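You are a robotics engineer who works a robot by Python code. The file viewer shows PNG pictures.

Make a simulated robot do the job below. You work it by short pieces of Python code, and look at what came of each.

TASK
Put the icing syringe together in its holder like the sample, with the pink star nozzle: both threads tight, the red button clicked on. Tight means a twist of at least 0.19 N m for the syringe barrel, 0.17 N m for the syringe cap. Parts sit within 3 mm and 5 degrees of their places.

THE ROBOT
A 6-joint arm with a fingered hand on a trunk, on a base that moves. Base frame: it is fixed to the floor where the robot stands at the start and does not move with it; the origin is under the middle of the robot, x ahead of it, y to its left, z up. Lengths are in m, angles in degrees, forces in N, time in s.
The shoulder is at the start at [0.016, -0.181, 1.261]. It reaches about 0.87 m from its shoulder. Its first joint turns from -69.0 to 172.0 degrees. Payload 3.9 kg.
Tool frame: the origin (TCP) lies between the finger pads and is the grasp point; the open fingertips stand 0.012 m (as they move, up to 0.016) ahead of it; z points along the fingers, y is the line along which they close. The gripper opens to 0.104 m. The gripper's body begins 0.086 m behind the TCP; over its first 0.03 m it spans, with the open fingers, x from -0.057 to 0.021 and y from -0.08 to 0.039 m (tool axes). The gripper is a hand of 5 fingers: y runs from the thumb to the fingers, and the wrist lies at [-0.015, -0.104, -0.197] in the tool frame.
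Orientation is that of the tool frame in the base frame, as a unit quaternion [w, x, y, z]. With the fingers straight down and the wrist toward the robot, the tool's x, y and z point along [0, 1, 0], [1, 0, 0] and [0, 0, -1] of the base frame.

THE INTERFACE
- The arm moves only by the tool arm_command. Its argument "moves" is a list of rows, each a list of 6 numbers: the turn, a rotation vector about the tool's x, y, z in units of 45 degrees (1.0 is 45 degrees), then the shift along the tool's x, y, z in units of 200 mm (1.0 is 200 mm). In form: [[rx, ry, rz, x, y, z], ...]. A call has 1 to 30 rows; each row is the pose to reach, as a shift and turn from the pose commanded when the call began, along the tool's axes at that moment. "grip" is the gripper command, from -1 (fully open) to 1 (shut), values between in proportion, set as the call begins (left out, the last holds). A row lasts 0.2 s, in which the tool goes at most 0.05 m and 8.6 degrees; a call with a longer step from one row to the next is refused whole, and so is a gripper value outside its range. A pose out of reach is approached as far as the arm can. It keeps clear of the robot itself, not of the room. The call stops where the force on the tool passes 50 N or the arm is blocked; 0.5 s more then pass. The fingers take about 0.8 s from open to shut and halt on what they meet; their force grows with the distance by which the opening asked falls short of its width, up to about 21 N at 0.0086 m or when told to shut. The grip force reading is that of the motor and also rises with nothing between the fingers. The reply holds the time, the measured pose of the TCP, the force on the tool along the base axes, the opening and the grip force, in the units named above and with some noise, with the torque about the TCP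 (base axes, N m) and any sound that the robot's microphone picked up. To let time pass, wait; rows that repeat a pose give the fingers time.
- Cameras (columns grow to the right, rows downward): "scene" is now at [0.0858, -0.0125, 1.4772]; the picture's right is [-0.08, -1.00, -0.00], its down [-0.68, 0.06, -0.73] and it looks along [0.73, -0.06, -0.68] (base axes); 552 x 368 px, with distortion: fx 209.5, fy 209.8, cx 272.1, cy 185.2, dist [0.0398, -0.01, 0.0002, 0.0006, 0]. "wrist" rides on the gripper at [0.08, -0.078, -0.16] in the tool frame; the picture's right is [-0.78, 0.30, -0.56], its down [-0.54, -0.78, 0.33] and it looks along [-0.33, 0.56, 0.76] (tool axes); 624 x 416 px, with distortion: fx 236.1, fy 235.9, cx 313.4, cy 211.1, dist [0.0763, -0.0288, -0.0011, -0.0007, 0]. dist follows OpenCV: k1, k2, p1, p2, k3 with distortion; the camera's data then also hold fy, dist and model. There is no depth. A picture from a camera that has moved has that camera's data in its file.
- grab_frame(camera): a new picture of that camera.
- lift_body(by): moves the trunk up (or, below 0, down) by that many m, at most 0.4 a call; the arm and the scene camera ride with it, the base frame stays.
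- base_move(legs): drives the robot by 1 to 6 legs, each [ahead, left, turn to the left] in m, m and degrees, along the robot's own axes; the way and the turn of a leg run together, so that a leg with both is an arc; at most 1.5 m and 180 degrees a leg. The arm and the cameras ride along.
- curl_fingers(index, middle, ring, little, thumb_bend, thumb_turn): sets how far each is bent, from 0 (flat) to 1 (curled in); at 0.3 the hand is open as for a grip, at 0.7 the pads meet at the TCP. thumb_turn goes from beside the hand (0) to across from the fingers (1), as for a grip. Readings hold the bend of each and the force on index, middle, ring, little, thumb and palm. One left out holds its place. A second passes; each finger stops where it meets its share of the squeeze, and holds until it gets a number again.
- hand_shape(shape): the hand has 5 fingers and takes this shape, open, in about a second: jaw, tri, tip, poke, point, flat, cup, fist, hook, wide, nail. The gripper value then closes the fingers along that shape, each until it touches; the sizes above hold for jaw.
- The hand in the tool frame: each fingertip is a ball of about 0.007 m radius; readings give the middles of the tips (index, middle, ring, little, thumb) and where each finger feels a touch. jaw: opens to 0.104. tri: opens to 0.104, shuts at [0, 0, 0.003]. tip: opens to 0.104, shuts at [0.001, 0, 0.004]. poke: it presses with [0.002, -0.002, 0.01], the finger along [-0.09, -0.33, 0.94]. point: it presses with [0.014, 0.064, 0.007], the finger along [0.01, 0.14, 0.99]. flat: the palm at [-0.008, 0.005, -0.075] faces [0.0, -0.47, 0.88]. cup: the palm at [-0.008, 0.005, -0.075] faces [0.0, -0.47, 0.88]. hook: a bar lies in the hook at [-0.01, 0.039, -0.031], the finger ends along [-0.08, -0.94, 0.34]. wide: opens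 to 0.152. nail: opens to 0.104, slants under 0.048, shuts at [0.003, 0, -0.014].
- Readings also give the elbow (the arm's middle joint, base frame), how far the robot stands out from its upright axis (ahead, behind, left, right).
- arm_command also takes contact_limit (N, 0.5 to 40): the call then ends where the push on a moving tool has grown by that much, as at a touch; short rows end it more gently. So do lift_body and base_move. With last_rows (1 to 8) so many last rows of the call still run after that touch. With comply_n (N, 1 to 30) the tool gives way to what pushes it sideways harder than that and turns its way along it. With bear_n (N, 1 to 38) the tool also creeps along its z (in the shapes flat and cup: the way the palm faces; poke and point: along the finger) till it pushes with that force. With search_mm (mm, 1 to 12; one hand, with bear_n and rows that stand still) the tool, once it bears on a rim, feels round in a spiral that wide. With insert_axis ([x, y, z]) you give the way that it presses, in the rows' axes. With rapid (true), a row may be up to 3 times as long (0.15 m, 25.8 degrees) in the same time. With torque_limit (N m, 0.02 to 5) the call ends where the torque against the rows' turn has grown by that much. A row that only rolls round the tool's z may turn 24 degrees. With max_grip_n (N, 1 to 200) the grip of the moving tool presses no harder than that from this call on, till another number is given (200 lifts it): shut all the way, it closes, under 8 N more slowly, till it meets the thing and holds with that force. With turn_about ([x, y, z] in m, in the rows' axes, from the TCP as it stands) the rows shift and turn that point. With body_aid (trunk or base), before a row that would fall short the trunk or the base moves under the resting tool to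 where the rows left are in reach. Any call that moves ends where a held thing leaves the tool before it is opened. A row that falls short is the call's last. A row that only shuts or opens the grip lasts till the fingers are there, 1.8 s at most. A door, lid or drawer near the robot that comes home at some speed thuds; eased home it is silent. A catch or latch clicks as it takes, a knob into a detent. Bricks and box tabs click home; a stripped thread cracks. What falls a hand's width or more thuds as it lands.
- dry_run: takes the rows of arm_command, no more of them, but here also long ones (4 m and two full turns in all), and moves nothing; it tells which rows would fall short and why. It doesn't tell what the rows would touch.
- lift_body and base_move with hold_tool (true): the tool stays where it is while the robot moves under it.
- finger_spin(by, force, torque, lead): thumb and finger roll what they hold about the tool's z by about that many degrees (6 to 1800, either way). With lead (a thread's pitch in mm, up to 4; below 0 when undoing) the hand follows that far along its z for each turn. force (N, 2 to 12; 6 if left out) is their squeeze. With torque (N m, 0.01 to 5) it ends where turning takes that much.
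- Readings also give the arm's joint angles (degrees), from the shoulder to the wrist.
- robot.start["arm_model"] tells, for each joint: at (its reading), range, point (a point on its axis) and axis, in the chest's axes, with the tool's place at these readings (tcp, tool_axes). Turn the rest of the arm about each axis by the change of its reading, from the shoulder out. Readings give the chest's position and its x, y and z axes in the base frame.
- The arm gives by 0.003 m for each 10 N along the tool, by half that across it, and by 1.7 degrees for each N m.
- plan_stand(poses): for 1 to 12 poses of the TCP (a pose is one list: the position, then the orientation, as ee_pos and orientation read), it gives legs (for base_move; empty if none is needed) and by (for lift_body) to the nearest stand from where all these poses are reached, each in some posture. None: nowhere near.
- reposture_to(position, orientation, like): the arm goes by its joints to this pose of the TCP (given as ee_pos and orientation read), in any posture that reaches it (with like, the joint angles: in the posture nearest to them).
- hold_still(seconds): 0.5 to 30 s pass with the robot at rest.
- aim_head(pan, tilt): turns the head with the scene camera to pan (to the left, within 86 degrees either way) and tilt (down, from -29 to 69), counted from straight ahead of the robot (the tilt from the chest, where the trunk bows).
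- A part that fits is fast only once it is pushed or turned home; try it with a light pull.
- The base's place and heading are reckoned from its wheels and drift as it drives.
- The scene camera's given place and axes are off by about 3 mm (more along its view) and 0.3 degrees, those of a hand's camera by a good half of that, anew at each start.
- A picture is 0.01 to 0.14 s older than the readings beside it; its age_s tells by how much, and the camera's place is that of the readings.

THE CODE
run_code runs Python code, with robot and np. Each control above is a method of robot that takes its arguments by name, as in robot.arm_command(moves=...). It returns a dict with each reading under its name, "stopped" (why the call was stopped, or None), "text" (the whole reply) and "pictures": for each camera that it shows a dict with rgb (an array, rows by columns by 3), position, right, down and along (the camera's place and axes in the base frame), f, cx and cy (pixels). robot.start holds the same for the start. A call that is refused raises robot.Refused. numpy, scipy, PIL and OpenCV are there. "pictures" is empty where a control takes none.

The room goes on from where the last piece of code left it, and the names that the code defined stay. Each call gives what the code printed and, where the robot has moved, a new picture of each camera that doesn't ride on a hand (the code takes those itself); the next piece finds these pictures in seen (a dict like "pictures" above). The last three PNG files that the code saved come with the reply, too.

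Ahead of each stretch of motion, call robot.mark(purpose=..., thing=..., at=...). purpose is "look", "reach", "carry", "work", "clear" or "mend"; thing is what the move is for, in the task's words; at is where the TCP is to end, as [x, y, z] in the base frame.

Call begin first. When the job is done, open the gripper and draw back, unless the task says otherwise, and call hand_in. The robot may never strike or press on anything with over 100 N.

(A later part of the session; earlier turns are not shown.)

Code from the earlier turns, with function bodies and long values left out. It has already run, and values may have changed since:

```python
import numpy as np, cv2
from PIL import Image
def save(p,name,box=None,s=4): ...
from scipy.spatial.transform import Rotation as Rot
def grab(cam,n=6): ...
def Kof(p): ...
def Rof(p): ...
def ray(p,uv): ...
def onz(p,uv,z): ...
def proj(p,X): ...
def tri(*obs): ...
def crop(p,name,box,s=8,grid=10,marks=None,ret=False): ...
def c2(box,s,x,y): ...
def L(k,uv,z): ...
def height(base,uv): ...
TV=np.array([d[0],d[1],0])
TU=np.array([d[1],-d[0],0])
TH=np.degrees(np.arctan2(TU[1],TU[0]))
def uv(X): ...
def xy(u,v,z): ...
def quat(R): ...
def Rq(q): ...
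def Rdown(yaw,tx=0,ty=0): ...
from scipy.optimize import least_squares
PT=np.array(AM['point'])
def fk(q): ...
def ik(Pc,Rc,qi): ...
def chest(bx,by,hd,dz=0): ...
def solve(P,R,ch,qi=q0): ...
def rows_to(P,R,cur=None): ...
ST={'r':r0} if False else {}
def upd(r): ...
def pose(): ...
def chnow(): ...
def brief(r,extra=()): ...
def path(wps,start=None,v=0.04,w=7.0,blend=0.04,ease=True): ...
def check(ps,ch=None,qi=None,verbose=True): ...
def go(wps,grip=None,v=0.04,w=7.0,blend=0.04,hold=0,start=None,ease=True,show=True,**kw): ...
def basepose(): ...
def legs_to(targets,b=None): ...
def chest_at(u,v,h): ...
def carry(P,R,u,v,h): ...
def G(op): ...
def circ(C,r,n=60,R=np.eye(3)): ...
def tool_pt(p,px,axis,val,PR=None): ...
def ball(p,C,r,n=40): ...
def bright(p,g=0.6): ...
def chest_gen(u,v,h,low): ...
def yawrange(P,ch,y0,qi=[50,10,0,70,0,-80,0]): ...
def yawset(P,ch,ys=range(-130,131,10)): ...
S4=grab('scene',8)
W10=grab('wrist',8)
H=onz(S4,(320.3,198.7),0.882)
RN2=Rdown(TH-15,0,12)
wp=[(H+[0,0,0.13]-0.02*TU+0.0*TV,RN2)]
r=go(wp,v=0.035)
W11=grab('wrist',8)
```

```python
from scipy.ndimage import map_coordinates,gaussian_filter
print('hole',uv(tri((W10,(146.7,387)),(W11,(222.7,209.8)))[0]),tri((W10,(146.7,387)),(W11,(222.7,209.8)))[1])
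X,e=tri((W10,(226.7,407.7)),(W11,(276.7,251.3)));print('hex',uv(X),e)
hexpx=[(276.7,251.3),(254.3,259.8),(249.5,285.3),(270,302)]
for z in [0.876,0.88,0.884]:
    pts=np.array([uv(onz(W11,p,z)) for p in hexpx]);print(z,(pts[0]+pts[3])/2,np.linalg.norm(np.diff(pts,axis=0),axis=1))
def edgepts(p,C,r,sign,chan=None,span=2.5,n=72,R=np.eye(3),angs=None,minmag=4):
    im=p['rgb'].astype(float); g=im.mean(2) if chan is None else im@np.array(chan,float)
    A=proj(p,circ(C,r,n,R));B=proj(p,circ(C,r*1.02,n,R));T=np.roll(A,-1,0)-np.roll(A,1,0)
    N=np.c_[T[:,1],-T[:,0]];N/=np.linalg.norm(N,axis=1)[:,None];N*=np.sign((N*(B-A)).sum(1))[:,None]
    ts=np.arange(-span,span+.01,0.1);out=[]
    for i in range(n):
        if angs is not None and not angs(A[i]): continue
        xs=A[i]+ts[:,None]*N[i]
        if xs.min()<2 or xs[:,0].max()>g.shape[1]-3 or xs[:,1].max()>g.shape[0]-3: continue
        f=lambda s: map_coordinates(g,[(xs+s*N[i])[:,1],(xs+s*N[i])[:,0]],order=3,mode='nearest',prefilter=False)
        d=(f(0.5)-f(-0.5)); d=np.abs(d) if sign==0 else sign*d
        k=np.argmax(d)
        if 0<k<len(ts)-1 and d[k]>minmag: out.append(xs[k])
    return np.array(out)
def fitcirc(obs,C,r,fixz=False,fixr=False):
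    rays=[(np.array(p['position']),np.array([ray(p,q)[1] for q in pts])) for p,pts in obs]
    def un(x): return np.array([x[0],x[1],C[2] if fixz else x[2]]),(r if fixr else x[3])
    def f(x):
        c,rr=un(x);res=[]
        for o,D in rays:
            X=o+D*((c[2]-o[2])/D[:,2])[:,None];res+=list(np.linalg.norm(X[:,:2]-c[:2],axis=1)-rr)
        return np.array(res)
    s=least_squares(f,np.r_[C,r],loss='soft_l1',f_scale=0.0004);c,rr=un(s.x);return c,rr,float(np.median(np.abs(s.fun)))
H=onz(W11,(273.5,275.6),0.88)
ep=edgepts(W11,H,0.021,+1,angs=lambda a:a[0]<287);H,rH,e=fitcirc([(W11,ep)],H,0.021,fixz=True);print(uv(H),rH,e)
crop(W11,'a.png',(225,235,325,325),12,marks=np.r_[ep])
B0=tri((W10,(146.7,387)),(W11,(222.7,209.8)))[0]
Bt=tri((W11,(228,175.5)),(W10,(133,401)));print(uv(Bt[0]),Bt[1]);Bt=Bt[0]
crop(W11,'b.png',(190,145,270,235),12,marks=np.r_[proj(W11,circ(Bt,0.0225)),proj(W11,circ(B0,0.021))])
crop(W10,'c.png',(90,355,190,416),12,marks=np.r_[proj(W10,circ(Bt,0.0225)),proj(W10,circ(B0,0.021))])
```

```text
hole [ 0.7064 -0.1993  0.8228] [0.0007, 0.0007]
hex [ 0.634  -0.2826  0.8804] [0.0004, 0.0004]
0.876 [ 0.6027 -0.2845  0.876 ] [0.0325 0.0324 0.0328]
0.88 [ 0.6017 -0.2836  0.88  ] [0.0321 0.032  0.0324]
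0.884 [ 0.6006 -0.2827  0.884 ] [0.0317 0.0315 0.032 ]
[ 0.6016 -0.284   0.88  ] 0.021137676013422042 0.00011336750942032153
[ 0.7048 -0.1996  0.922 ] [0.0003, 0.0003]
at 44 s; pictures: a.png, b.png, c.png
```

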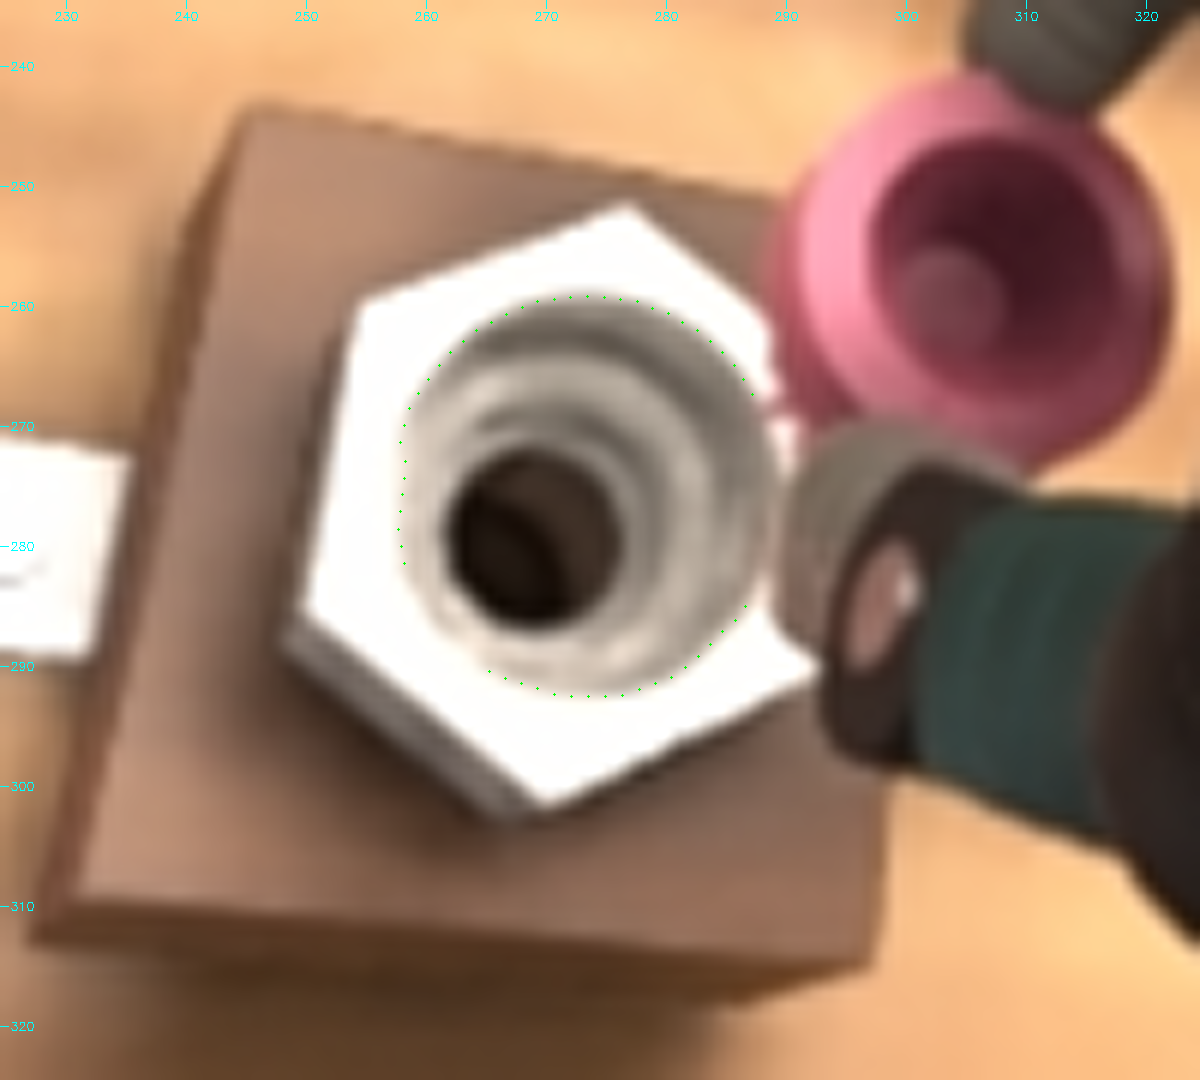

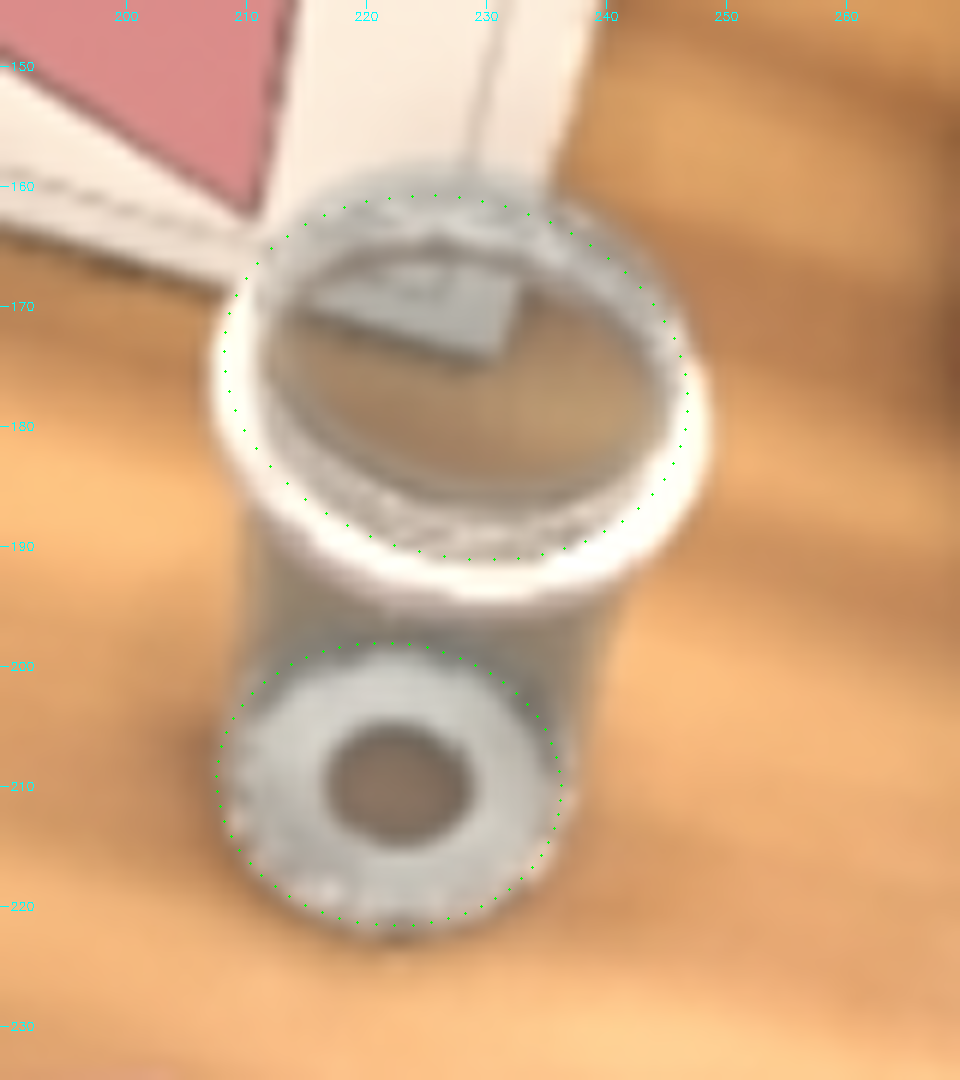

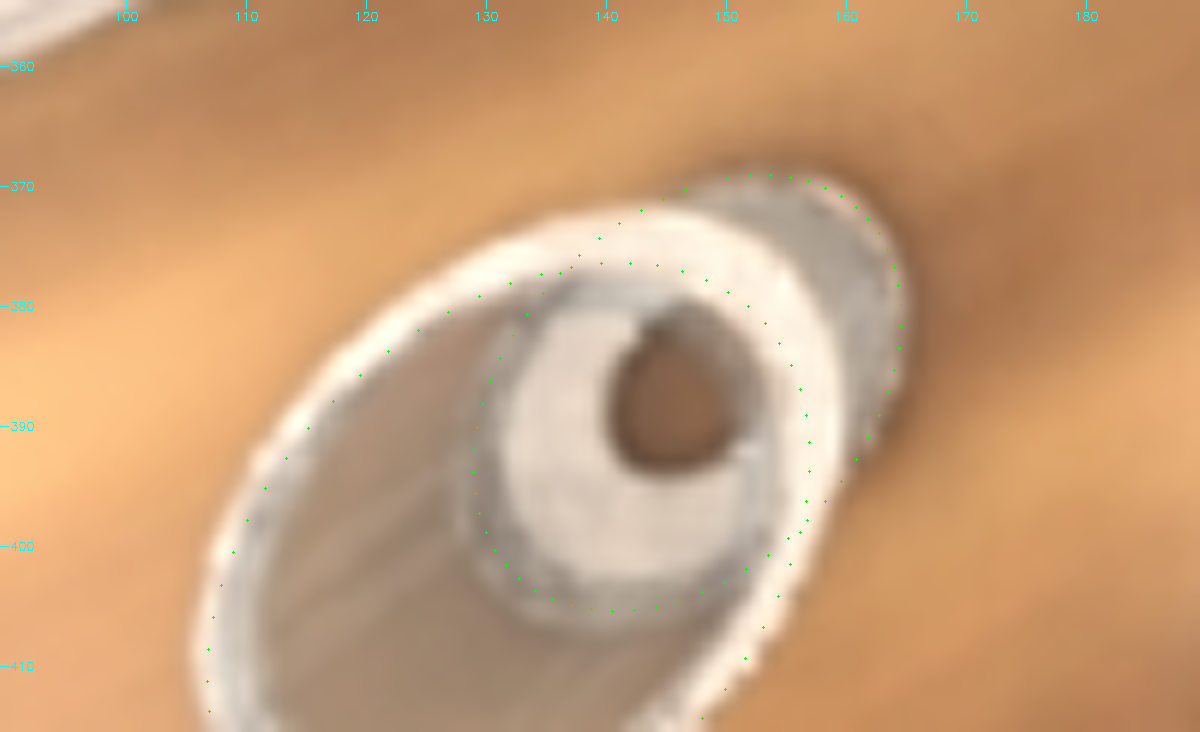

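```python
P,R=pose()
o,d=ray(W11,(306.3,258.0));dn=R.T@np.array([0,0,-1.])
ot,dt=R.T@(o-P),R.T@d;NT=ot+dt*((0.002-ot@dn)/(dt@dn));print('nozzle top in tool',NT)
r=go([(H+[0,0,0.05]-RN2@NT,RN2)],v=0.025)
P,R=pose();W12=grab('wrist',6)
crop(W12,'a.png',(240,220,350,320),11,marks=np.r_[proj(W12,circ(H,rH)),proj(W12,circ(P+R@NT,0.0145))])
print(uv(P+R@NT),uv(H))
```

```text
nozzle top in tool [ 0.0021 -0.0022  0.0025]
stopped: None | time_s: 45.6 | ee_pos: [0.658, -0.1061, 0.9308] | force: [-0.5, 0.5, 0.2] | wrist_torque: [-0.02, 0.0, 0.01] | opening: 0.0239 | grasp_force: 2.9 | finger forces: [2.8, 0.0, 0.0, 0.1, 2.7, 0.1] | joint angles: [2.0, 45.3, 0.0, 103.9, 32.0, -65.1, 42.0]
    touch: [[0.0, 0.013, 0.0041], -, -, -, [-0.0003, -0.0142, 0.0023]] / joints allow a turn about the tool's z of: [90.0, -120.0]
[ 0.6005 -0.2833  0.9288] [ 0.6016 -0.284   0.88  ]
at 46 s; pictures: scene, a.png
```

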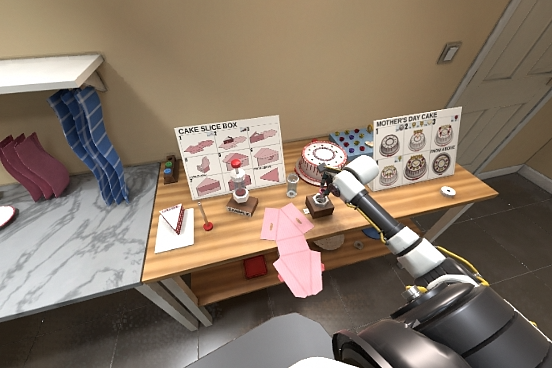

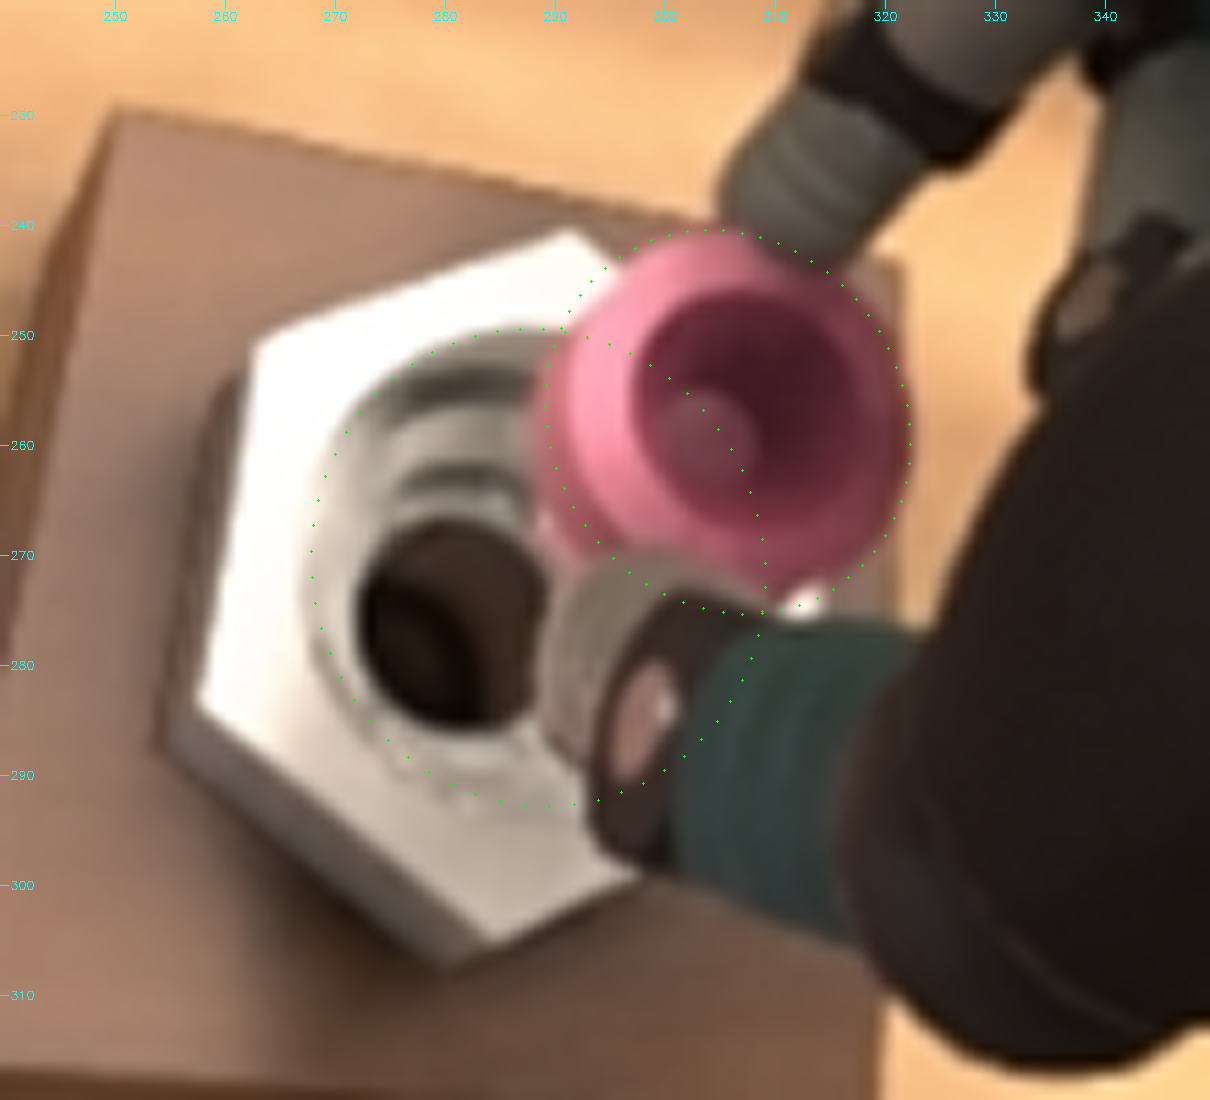

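```python
hx=[(291.2,240.3),(262.7,251),(257.5,283.5),(284.3,305.6)]
hp=np.array([tri((W11,a),(W12,b))[0] for a,b in zip(hexpx,hx)]);print([uv(x) for x in hp])
hp=np.array([onz(W12,b,0.8803) for b in hx]);H2=(hp[0]+hp[3])/2;print(uv(H2),uv(H))
NT2=np.array([0.0012,-0.0009,0.004])
r=go([(H2+[0,0,0.03]-RN2@NT2,RN2),(H2+[0,0,0.004]-RN2@NT2,RN2)],v=0.005,blend=0.003,ease=False,contact_limit=2.0)
P,R=pose();print(uv(P+R@NT2));W13=grab('wrist',4)
crop(W13,'a.png',(250,210,360,310),10)
```

```text
[array([ 0.6391, -0.2863,  0.8659]), array([ 0.627 , -0.2599,  0.8483]), array([ 0.5874, -0.2574,  0.8692]), array([ 0.5711, -0.2869,  0.867 ])]
[ 0.601  -0.2828  0.8803] [ 0.6016 -0.284   0.88  ]
stopped: stopped in row 9: the force on the tool changed by as much as was asked; the commanded pose now lies on the row's line, as far along as the tool got | time_s: 48.1 | ee_pos: [0.6571, -0.1045, 0.8937] | force: [-0.4, 0.4, -0.1] | wrist_torque: [0.03, 0.01, 0.01] | opening: 0.0255 | grasp_force: 3.4 | finger forces: [3.6, 0.0, 0.0, 0.1, 3.0, 0.0] | joint angles: [2.4, 40.5, 0.0, 99.0, 29.5, -62.1, 38.1]
    touch: [[-0.0008, 0.015, 0.0047], -, -, -, [0.0007, -0.014, 0.0031]] / joints allow a turn about the tool's z of: [110.0, -100.0] / stopped in row 9: the force on the tool changed by as much as was asked; the commanded pose now lies on the row's line, as far along as the tool got
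[ 0.6011 -0.2823  0.8901]
at 48 s; pictures: scene, a.png
```

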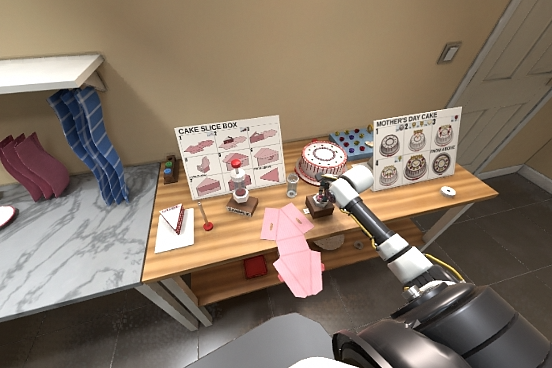

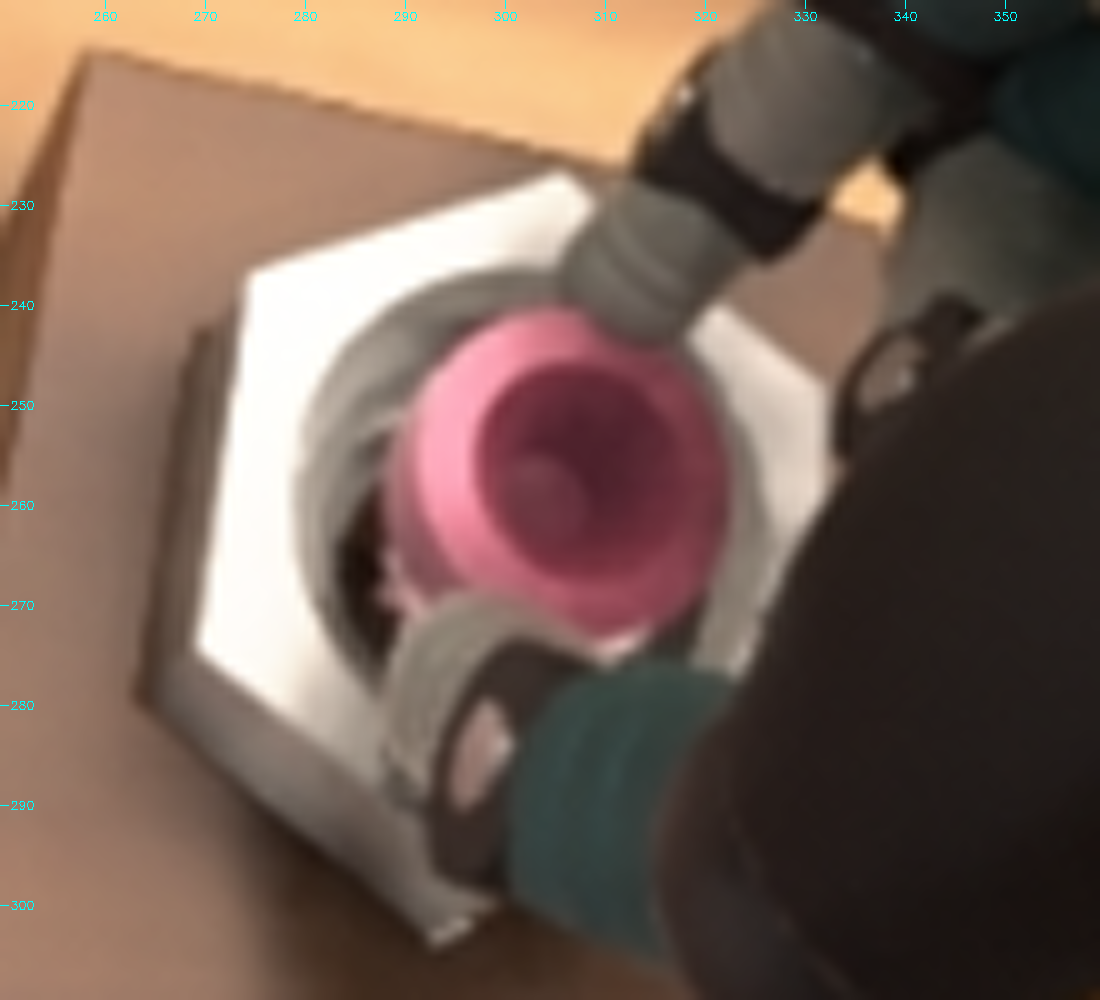

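```python
robot.mark(purpose='clear',thing='pink star nozzle',at=list(pose()[0]))
r=upd(robot.arm_command(moves=[[0]*6]*3,grip=G(0.040)));brief(r)
W14=grab('wrist',6)
crop(W14,'a.png',(250,210,360,310),10,marks=np.r_[proj(W14,circ(H2-[0,0,0.016],0.0145))])
```

```text
stopped: None | time_s: 50.5 | ee_pos: [0.6574, -0.105, 0.8942] | force: [-1.2, 0.1, 2.2] | wrist_torque: [-0.01, -0.04, 0.06] | opening: 0.039 | grasp_force: 1.5 | finger forces: [2.5, 0.0, 0.1, 0.0, 2.4, 0.1] | joint angles: [2.4, 40.6, 0.0, 99.1, 29.5, -62.1, 38.2]
    mean force: [-0.46, 0.26, 1.24] / touch: [[0.0011, 0.0268, 0.0113], -, -, -, [-0.004, -0.0304, 0.0107]] / joints allow a turn about the tool's z of: [110.0, -100.0]
at 50 s; pictures: scene, a.png
```

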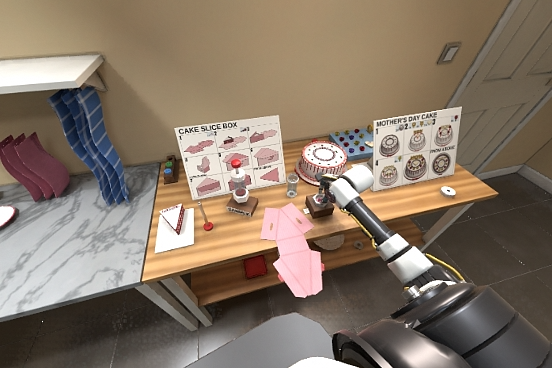

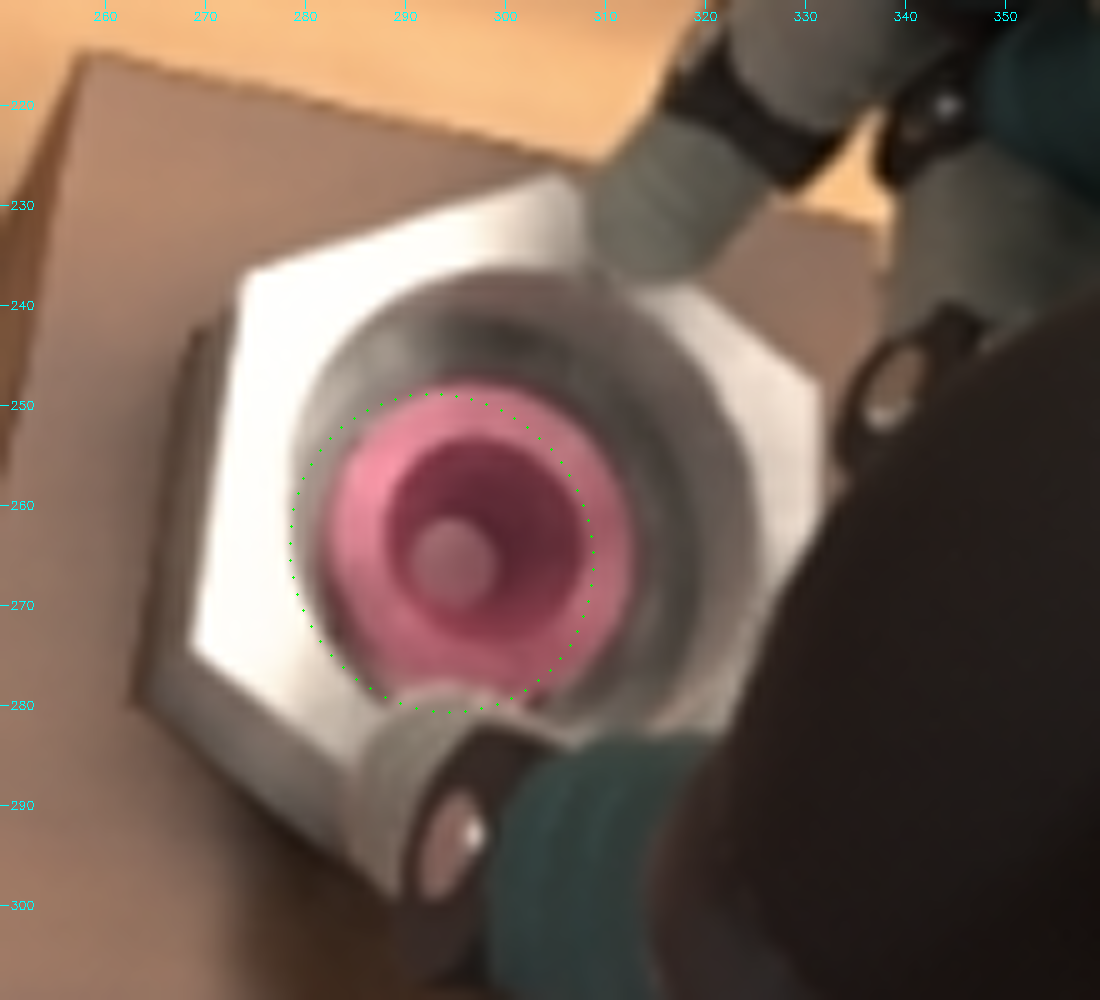

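```python
ep=edgepts(W14,H2,0.021,+1,span=3,angs=lambda a:(a[1]<272 and not(303<a[0]<318 and a[1]<245)));H3,rH,e=fitcirc([(W14,ep)],H2,0.021,fixz=True);print(uv(H3),rH,e)
BC=xy(0.7053,-0.1995,0.923)
P,R=pose()
RB=Rdown(TH+40)
robot.mark(purpose='reach',thing='syringe barrel',at=list(BC-[0,0,0.027]))
wp=[(P+[0,0,0.06],R),(BC+[0,0,0.05],RB)]
check(path(wp),verbose=3)
r=go(wp,v=0.03,blend=0.03)
r=upd(robot.hand_shape(shape='tri'));brief(r,['fingertips','bend'])
W15=grab('wrist',8);save(W15,'b.png',None,2)
crop(W15,'a.png',(220,220,350,350),8,marks=np.r_[proj(W15,circ(BC,0.024)),proj(W15,circ(BC-[0,0,0.102],0.021))])
```

```text
[ 0.6014 -0.2852  0.8803] 0.021389750749021854 0.00010740098977982115
0 [ 0.602 -0.285  0.907] [  2.  42.   0. 100.  31. -63.  39.] 0.0 elb [ 0.18 -0.33  1.06] wr [ 0.49 -0.31  1.1 ]
3 [ 0.62  -0.27   0.957] [  9.  44.   0. 102.  38. -69.  29.] 0.0 elb [ 0.21 -0.33  1.07] wr [ 0.51 -0.31  1.15]
6 [ 0.656 -0.24   0.964] [ 22.  36.   0.  92.  43. -75.   1.] 0.0 elb [ 0.26 -0.28  1.07] wr [ 0.56 -0.3   1.16]
9 [ 0.692 -0.21   0.971] [ 35.  29.   0.  78.  44. -81. -25.] 0.0 elb [ 0.31 -0.24  1.08] wr [ 0.61 -0.29  1.17]
11 [ 0.705 -0.2    0.973] [ 41.  27.   0.  72.  44. -83. -34.] 0.0 elb [ 0.33 -0.22  1.1 ] wr [ 0.63 -0.28  1.17]
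stopped: None | time_s: 54.3 | ee_pos: [0.7317, 0.0067, 0.9717] | force: [-0.5, 0.9, -0.2] | wrist_torque: [0.05, 0.02, 0.0] | opening: 0.0402 | grasp_force: 0.0 | finger forces: [0.0, 0.1, 0.0, 0.1, 0.0, 0.0] | joint angles: [39.9, 26.7, 0.0, 73.6, 43.7, -83.7, -33.8]
    joints allow a turn about the tool's z of: [140.0, -40.0]
stopped: None | time_s: 55.2 | ee_pos: [0.7312, 0.0069, 0.9712] | force: [-1.3, -0.7, 0.2] | wrist_torque: [-0.05, 0.01, 0.02] | opening: 0.0936 | grasp_force: 0.1 | finger forces: [0.1, 0.0, 0.0, 0.0, 0.1, 0.1] | joint angles: [39.8, 26.7, 0.0, 73.8, 43.7, -83.7, -33.8] | fingertips: [[0.0079, 0.0553, 0.0041], [-0.0088, 0.0555, 0.0043], [-0.025, -0.0069, -0.0547], [-0.0368, -0.0084, -0.0607], [-0.0001, -0.0568, 0.002]] | bend: [0.33, 0.32, 0.95, 0.96, 0.35, 0.98]
at 55 s; pictures: scene, b.png, a.png
```

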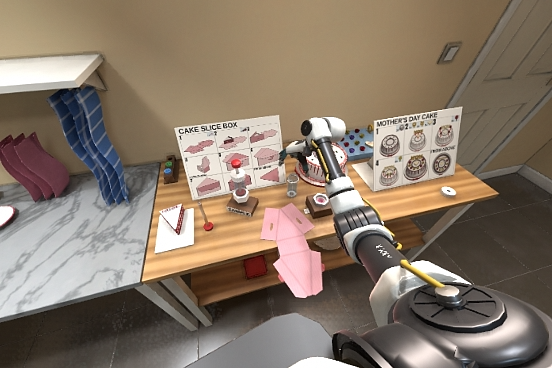

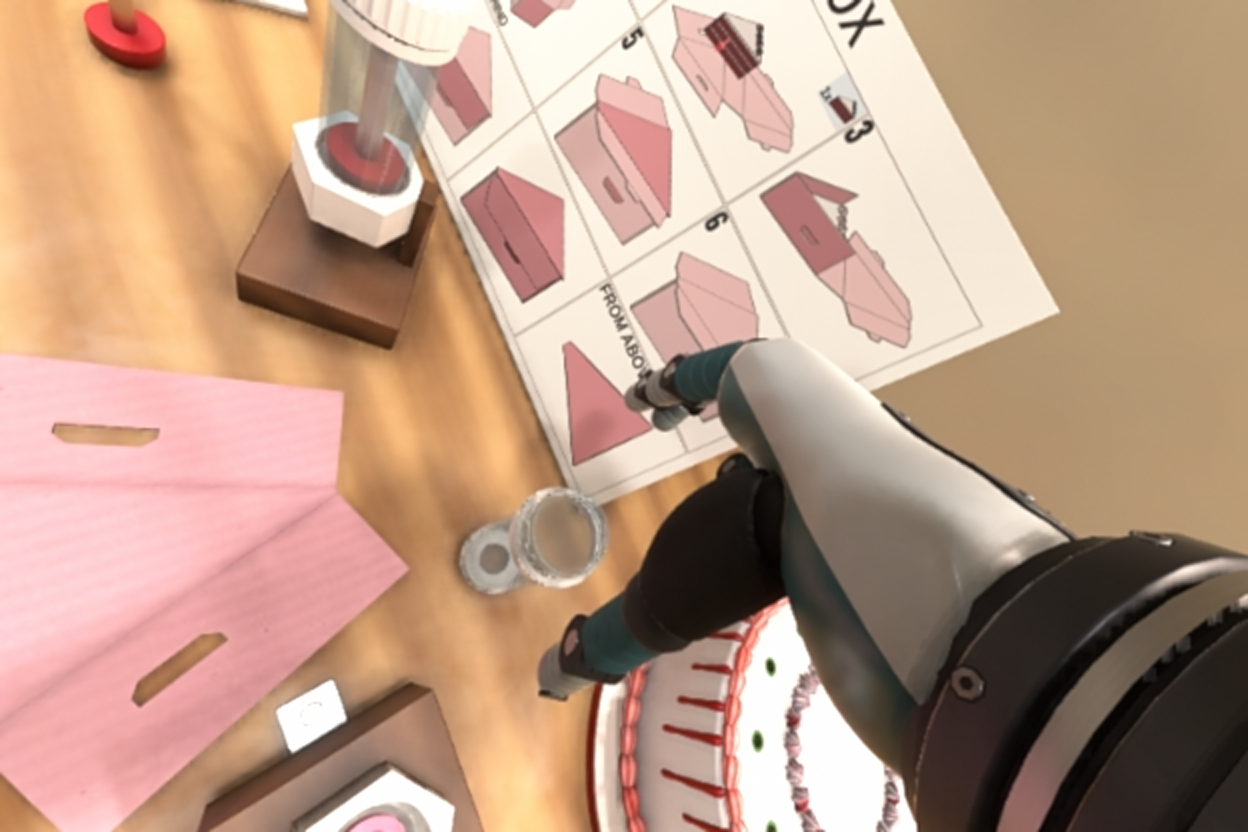

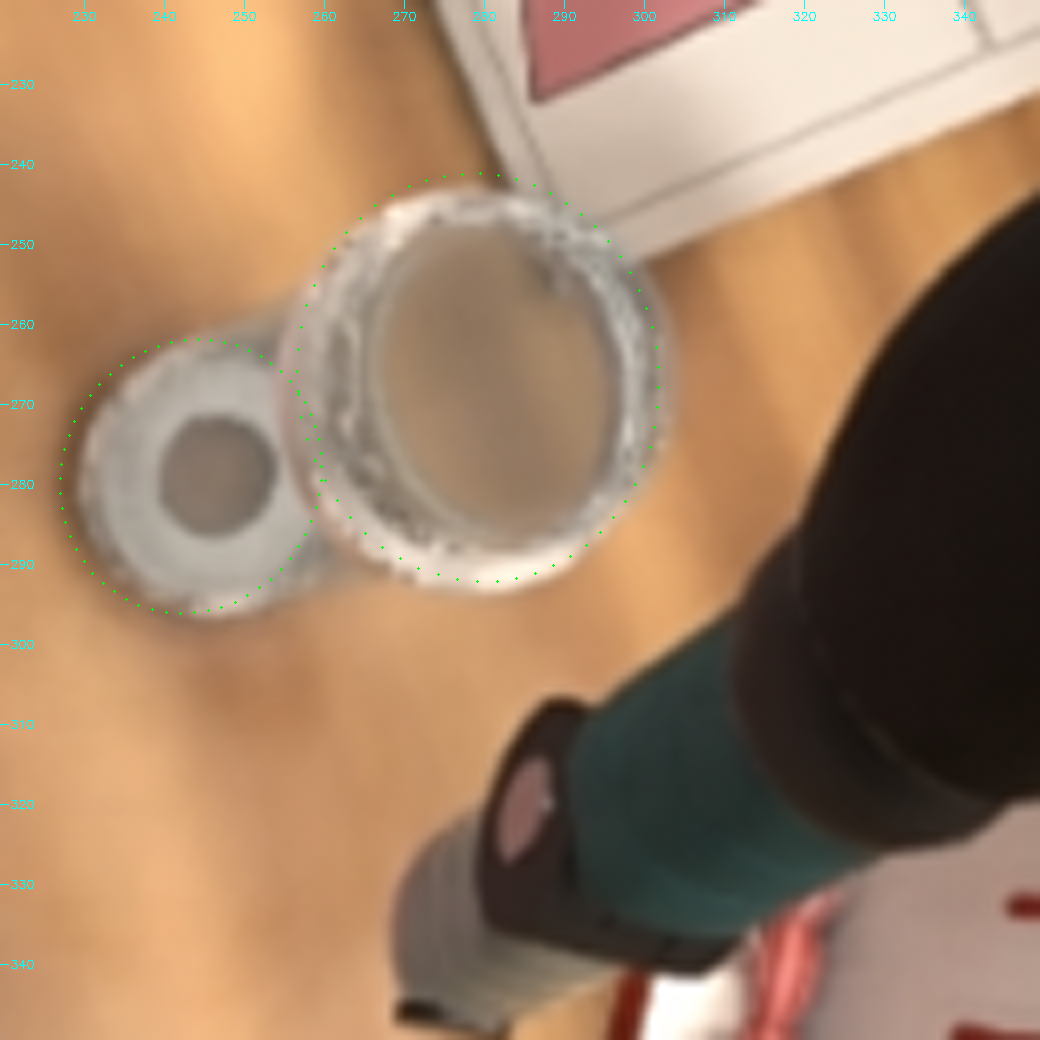

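```python
ps=[robot.grab_frame(camera='wrist')['pictures']['wrist'] for i in range(8)]
print(np.std([p['position'] for p in ps],0),np.std([p['along'] for p in ps],0))
views=dict(W10=W10,W11=W11,W12=W12,W13=W13,W14=W14,W15=W15)
def sub(p,px,win=3):
    g=cv2.cvtColor(p['rgb'],cv2.COLOR_RGB2GRAY).astype(np.float32)
    return cv2.cornerSubPix(g,np.array([[px]],np.float32),(win,win),(-1,-1),(3,50,1e-3))[0,0]
seeds={'hexA':((276.7,251.3),.8803),'hexB':((254.3,259.8),.8803),'hexC':((249.5,285.3),.8803),'hexD':((270,302),.8803),'blkBL':((245.3,242.7),.863),'blkFL':((230.5,309),.863),'tabBL':((219.7,270),.822),'tabFL':((216.3,288),.822),'pap1':((204.5,235.5),.82),'pap2':((214,343.7),.82),'pap3':((109,217),.82),'triA':((217.8,121.5),None),'triB':((211,162.5),None),'triC':((152,121),None),'smp':((99.5,190.5),.82)}
X0={}
for k,(px,z) in seeds.items():
    if z is None:
        o,d=ray(W11,px);n=TU*0.26-np.array([0,0,.167]);X0[k]=o+d*((xy(0.785,0,0.82)-o)@n)/(d@n)
    else: X0[k]=onz(W11,px,z)
tiles=[]
obs={}
for k,X in X0.items():
    row=[]
    for vn,p in views.items():
        px=proj(p,X)[0];t=np.zeros((84,84,3),np.uint8)
        if 11<px[0]<612 and 11<px[1]<404 and (X-p['position'])@p['along']>0:
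            s=sub(p,px,4);obs[k,vn]=s;c=np.round(px).astype(int)
            t=crop(p,None,(c[0]-10,c[1]-10,c[0]+11,c[1]+11),4,0,[s],True);cv2.circle(t,(int((s[0]-c[0]+10.5)*4),int((s[1]-c[1]+10.5)*4)),5,(0,255,0),1)
        row.append(t)
    tiles.append(np.vstack(row))
Image.fromarray(np.hstack(tiles)).save('a.png');print(list(X0))
```

```text
[0. 0. 0.] [0. 0. 0.]
['hexA', 'hexB', 'hexC', 'hexD', 'blkBL', 'blkFL', 'tabBL', 'tabFL', 'pap1', 'pap2', 'pap3', 'triA', 'triB', 'triC', 'smp']
at 55 s; pictures: a.png
```

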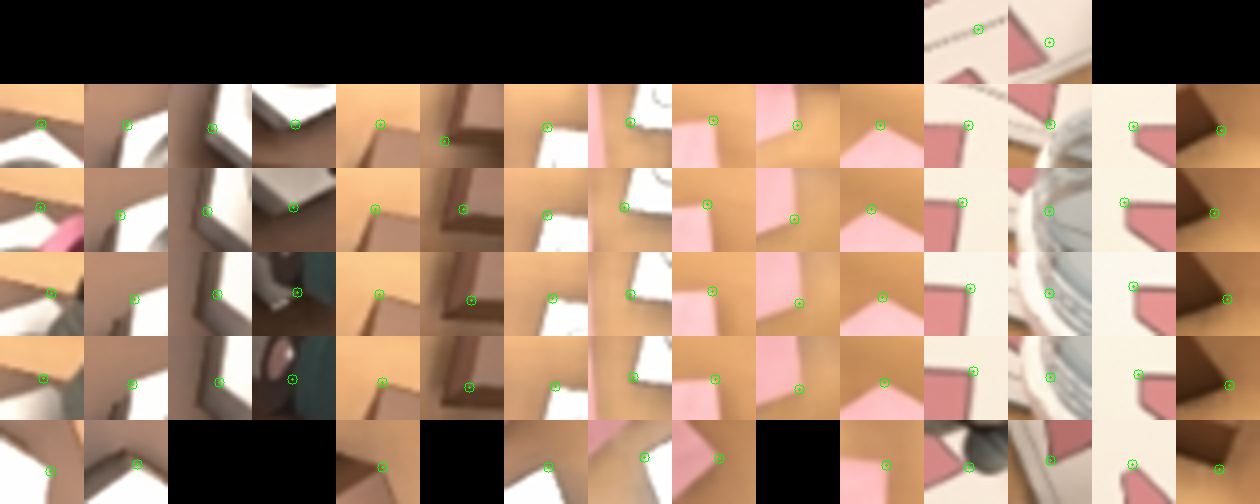

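```python
bad=[('triA','W10'),('triB','W10'),('hexA','W13'),('hexA','W14'),('hexD','W13'),('hexD','W14'),('triB','W12'),('triB','W13'),('triB','W14'),('triB','W15'),('blkFL','W11'),('triA','W15'),('smp','W15'),('triC','W15'),('smp','W14'),('smp','W13'),('pap2','W11'),('hexC','W12'),('blkFL','W12'),('blkFL','W13'),('blkFL','W14')]
ob={k:v for k,v in obs.items() if k not in bad}
ob['triB','W15']=sub(W15,(286.3,232),3);ob['triB','W10']=sub(W10,(100.5,349.5),3);ob['triA','W10']=sub(W10,(81,324),3);ob['triC','W15']=sub(W15,(283,170),3)
ob['hexA','W10']=sub(W10,(226.7,407.7),3)
ob['hole','W10']=np.array((146.7,387));ob['hole','W11']=np.array((222.7,209.8));ob['hole','W15']=np.array((246.4,278.8));X0['hole']=B0
names=[k for k in X0 if sum((k,v) in ob for v in views)>=2];vns=list(views)
def corr(p,c,d=None):
    R=Rof(p);q=dict(p);cc=c if d is None else c+d
    q['position']=p['position']+R@cc[:3];R2=R@Rot.from_rotvec(cc[3:]).as_matrix()
    q['right'],q['down'],q['along']=R2.T;return q
Rct=np.array([[-0.78,0.30,-0.56],[-0.54,-0.78,0.33],[-0.33,0.56,0.76]]).T
P,R=pose();ft15=np.array(ST['r']['fingertips'])
def res(x):
    c=x[:6];ds=x[6:6+6*len(vns)].reshape(-1,6);Xs=x[6+6*len(vns):].reshape(-1,3)
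    out=list(c/np.array([.0018]*3+[.003]*3))+list((ds/np.array([.0004]*3+[.0015]*3)).ravel())
    for j,vn in enumerate(vns):
        q=corr(views[vn],c,ds[j]);ii=[i for i,k in enumerate(names) if (k,vn) in ob]
        out+=list(((proj(q,Xs[ii])-np.array([ob[names[i],vn] for i in ii]))/0.5).ravel())
    return np.array(out)
x0=np.r_[np.zeros(6+6*len(vns)),np.array([X0[k] for k in names]).ravel()]
s=least_squares(res,x0,loss='soft_l1',x_scale=0.001);CAL=s.x[:6];print(CAL*1000,np.sqrt(np.mean(s.fun**2)))
print(np.sqrt(np.diag(np.linalg.inv(s.jac.T@s.jac)))[:6]*1000)
print(s.x[6:6+6*len(vns)].reshape(-1,6)*1000)
XS=dict(zip(names,s.x[6+6*len(vns):].reshape(-1,3)))
for k in names: print(k,uv(XS[k]))
print('ring',uv((XS['hexA']+XS['hexD'])/2),uv(XS['hexA']+XS['hexC']-XS['hexB']))
```

```text
[-0.6801 -1.4147  0.0872  0.2053  1.2848 -0.6683] 0.39988352524339826
[1.137  1.0767 1.665  2.3583 2.6766 2.4376]
[[ 0.0165 -0.011   0.0308  0.1458  0.2171 -0.0156]
 [ 0.0707  0.1684 -0.0388 -0.8941  0.1528 -0.2423]
 [ 0.3809 -0.0303  0.2172 -0.5582  2.9241 -0.1513]
 [-0.1698  0.0584 -0.0384  0.4075 -0.4434  0.0725]
 [-0.2632 -0.2479 -0.063   1.0331 -1.1073 -0.0992]
 [-0.0172 -0.0161 -0.0798 -0.0469 -0.0903  0.2734]]
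hexA [ 0.6344 -0.2825  0.8836]
hexB [ 0.6192 -0.2566  0.8769]
hexC [ 0.5827 -0.2535  0.8971]
hexD [ 0.5708 -0.2844  0.8793]
blkBL [ 0.6446 -0.2412  0.8644]
tabBL [ 0.6133 -0.2196  0.8197]
tabFL [ 0.5903 -0.2199  0.8188]
pap1 [ 0.6622 -0.1843  0.8182]
pap2 [ 0.5244 -0.2337  0.8393]
pap3 [ 0.6617 -0.0704  0.8197]
triA [ 0.8169 -0.1633  0.8923]
triB [ 0.7829 -0.1631  0.8318]
triC [ 0.8024 -0.0779  0.864 ]
smp [ 0.696  -0.0472  0.8185]
hole [ 0.7077 -0.1995  0.8222]
ring [ 0.6026 -0.2835  0.8815] [ 0.5979 -0.2794  0.9038]
at 55 s; pictures: none, as the robot has not moved
```

```python
def gw(n=6): return corr(grab('wrist',n),CAL)
Hs=[]
for vn,ang in [('W11',lambda a:a[0]<287),('W12',lambda a:a[0]<287 and a[1]<287),('W13',lambda a:a[1]<272 and (a[0]<303 or a[0]>322)),('W14',lambda a:(a[1]<272 and not(303<a[0]<318 and a[1]<245)))]:
    p=corr(views[vn],CAL);ep=edgepts(p,H3,0.0212,+1,span=3,angs=ang);c,rr,e=fitcirc([(p,ep)],np.r_[H3[:2],0.8807],0.0213,fixz=True,fixr=True);print(vn,uv(c),len(ep),e);Hs.append(c)
HC=np.mean(Hs,0);print(uv(HC))
p15=corr(W15,CAL);p11=corr(W11,CAL);p10=corr(W10,CAL)
print('hole',uv(onz(p15,(246.4,278.8),0.8225)),uv(onz(p11,(222.7,209.8),0.8225)))
X,e=tri((p15,(280.5,267.5)),(p11,(228,175)));print('top',uv(X),e)
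BC=xy(0.707,-0.1995,0.923)
crop(p15,'a.png',(220,220,320,310),11,marks=np.r_[proj(p15,circ(BC,0.0235)),proj(p15,circ(BC-[0,0,.008],0.0235)),proj(p15,circ(BC-[0,0,0.103],0.0205))])
crop(corr(W13,CAL),'b.png',(170,60,290,210),7,marks=np.r_[proj(corr(W13,CAL),circ(BC,0.0235)),proj(corr(W13,CAL),circ(BC-[0,0,0.103],0.0205))])
```

```text
W11 [ 0.6029 -0.2834  0.8807] 45 0.0001521201075041917
W12 [ 0.6043 -0.2852  0.8807] 17 0.0002870162156748818
W13 [ 0.6033 -0.2845  0.8807] 33 0.0002516487854234764
W14 [ 0.6028 -0.2847  0.8807] 38 0.00021224460739914
[ 0.6033 -0.2844  0.8807]
hole [ 0.7078 -0.1996  0.8225] [ 0.7079 -0.1995  0.8225]
top [ 0.6998 -0.1991  0.9325] [0.0002, 0.0002]
at 55 s; pictures: a.png, b.png
```

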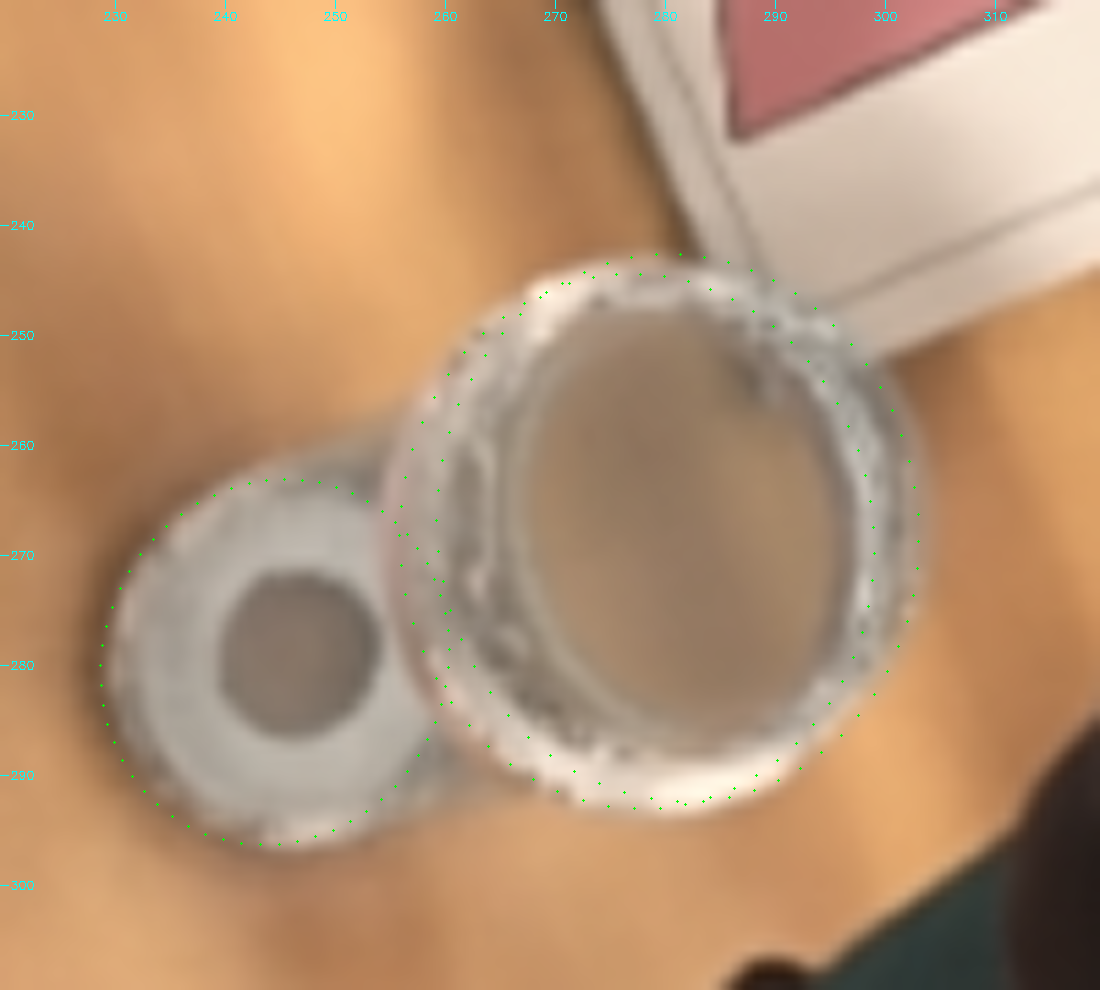

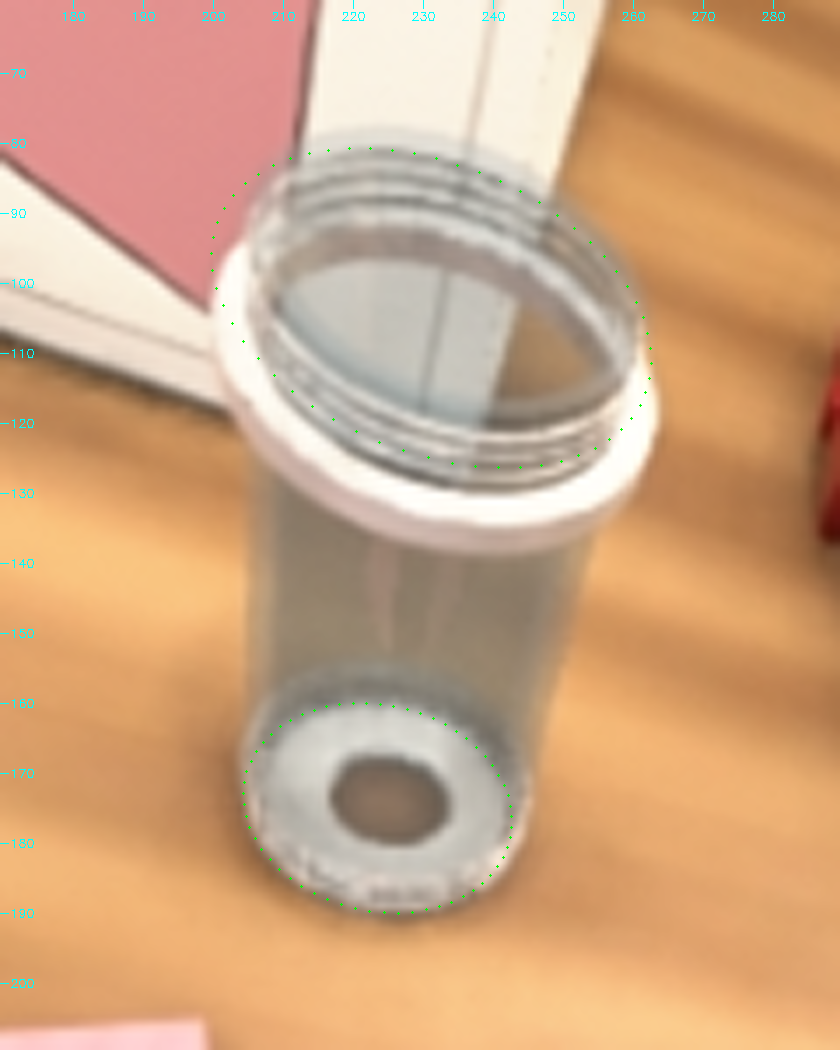

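```python
P,R=pose()
crop(bright(p15,0.5),'a.png',(300,160,420,300),8)
PR15=(P,R)
def tp(px,x): return tool_pt(p15,px,0,x,PR15)
print('middle DIP in tip shape',tp((337.5,247),-0.002),tp((331,253),-0.008))
print('ring',tp((367,231),-0.018),tp((360,235),-0.025))
print('index DIP',tp((322,222),0.008),'thumb IP',tp((297,287),0.008))
p13=corr(W13,CAL)
for px in [(201,103),(263,117)]: print(px)
for z in [0.914,0.917,0.92]:
    ep=np.array([(200.3,101),(202,108),(207,116),(215,123),(226,130),(238,134),(250,133),(259,128),(263.5,118)]);c,rr,e=fitcirc([(p13,ep)],np.r_[BC[:2],z],0.0245,fixz=True);print(z,uv(c),rr,e)
for z in [0.924,0.927,0.93]:
    ep=np.array([(206,88),(213,80.5),(224,78),(237,81),(250,89),(259,101),(260,110),(252,119),(240,121.5),(226,118),(213,109),(205,98)]);c,rr,e=fitcirc([(p13,ep)],np.r_[BC[:2],z],0.021,fixz=True);print(z,uv(c),rr,e)
```

```text
middle DIP in tip shape [-0.002   0.0016 -0.0365] [-0.008   0.0036 -0.0211]
ring [-0.018   0.0225 -0.0445] [-0.025   0.028  -0.0287]
index DIP [ 0.008   0.0225 -0.0213] thumb IP [ 0.008  -0.0302 -0.0176]
(201, 103)
(263, 117)
0.914 [ 0.7102 -0.2008  0.914 ] 0.024605321710840945 0.00048820808184306744
0.917 [ 0.7069 -0.2012  0.917 ] 0.02412978321400043 0.00047775957358655446
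0.92 [ 0.7036 -0.2016  0.92  ] 0.023654171404439105 0.0004673172762896735
0.924 [ 0.7101 -0.1994  0.924 ] 0.02156744063683512 0.0005252228201810261
0.927 [ 0.7066 -0.1998  0.927 ] 0.021122012724973525 0.0005157878365206585
0.93 [ 0.7031 -0.2003  0.93  ] 0.020676569247710844 0.0005063282968305657
at 55 s; pictures: a.png
```

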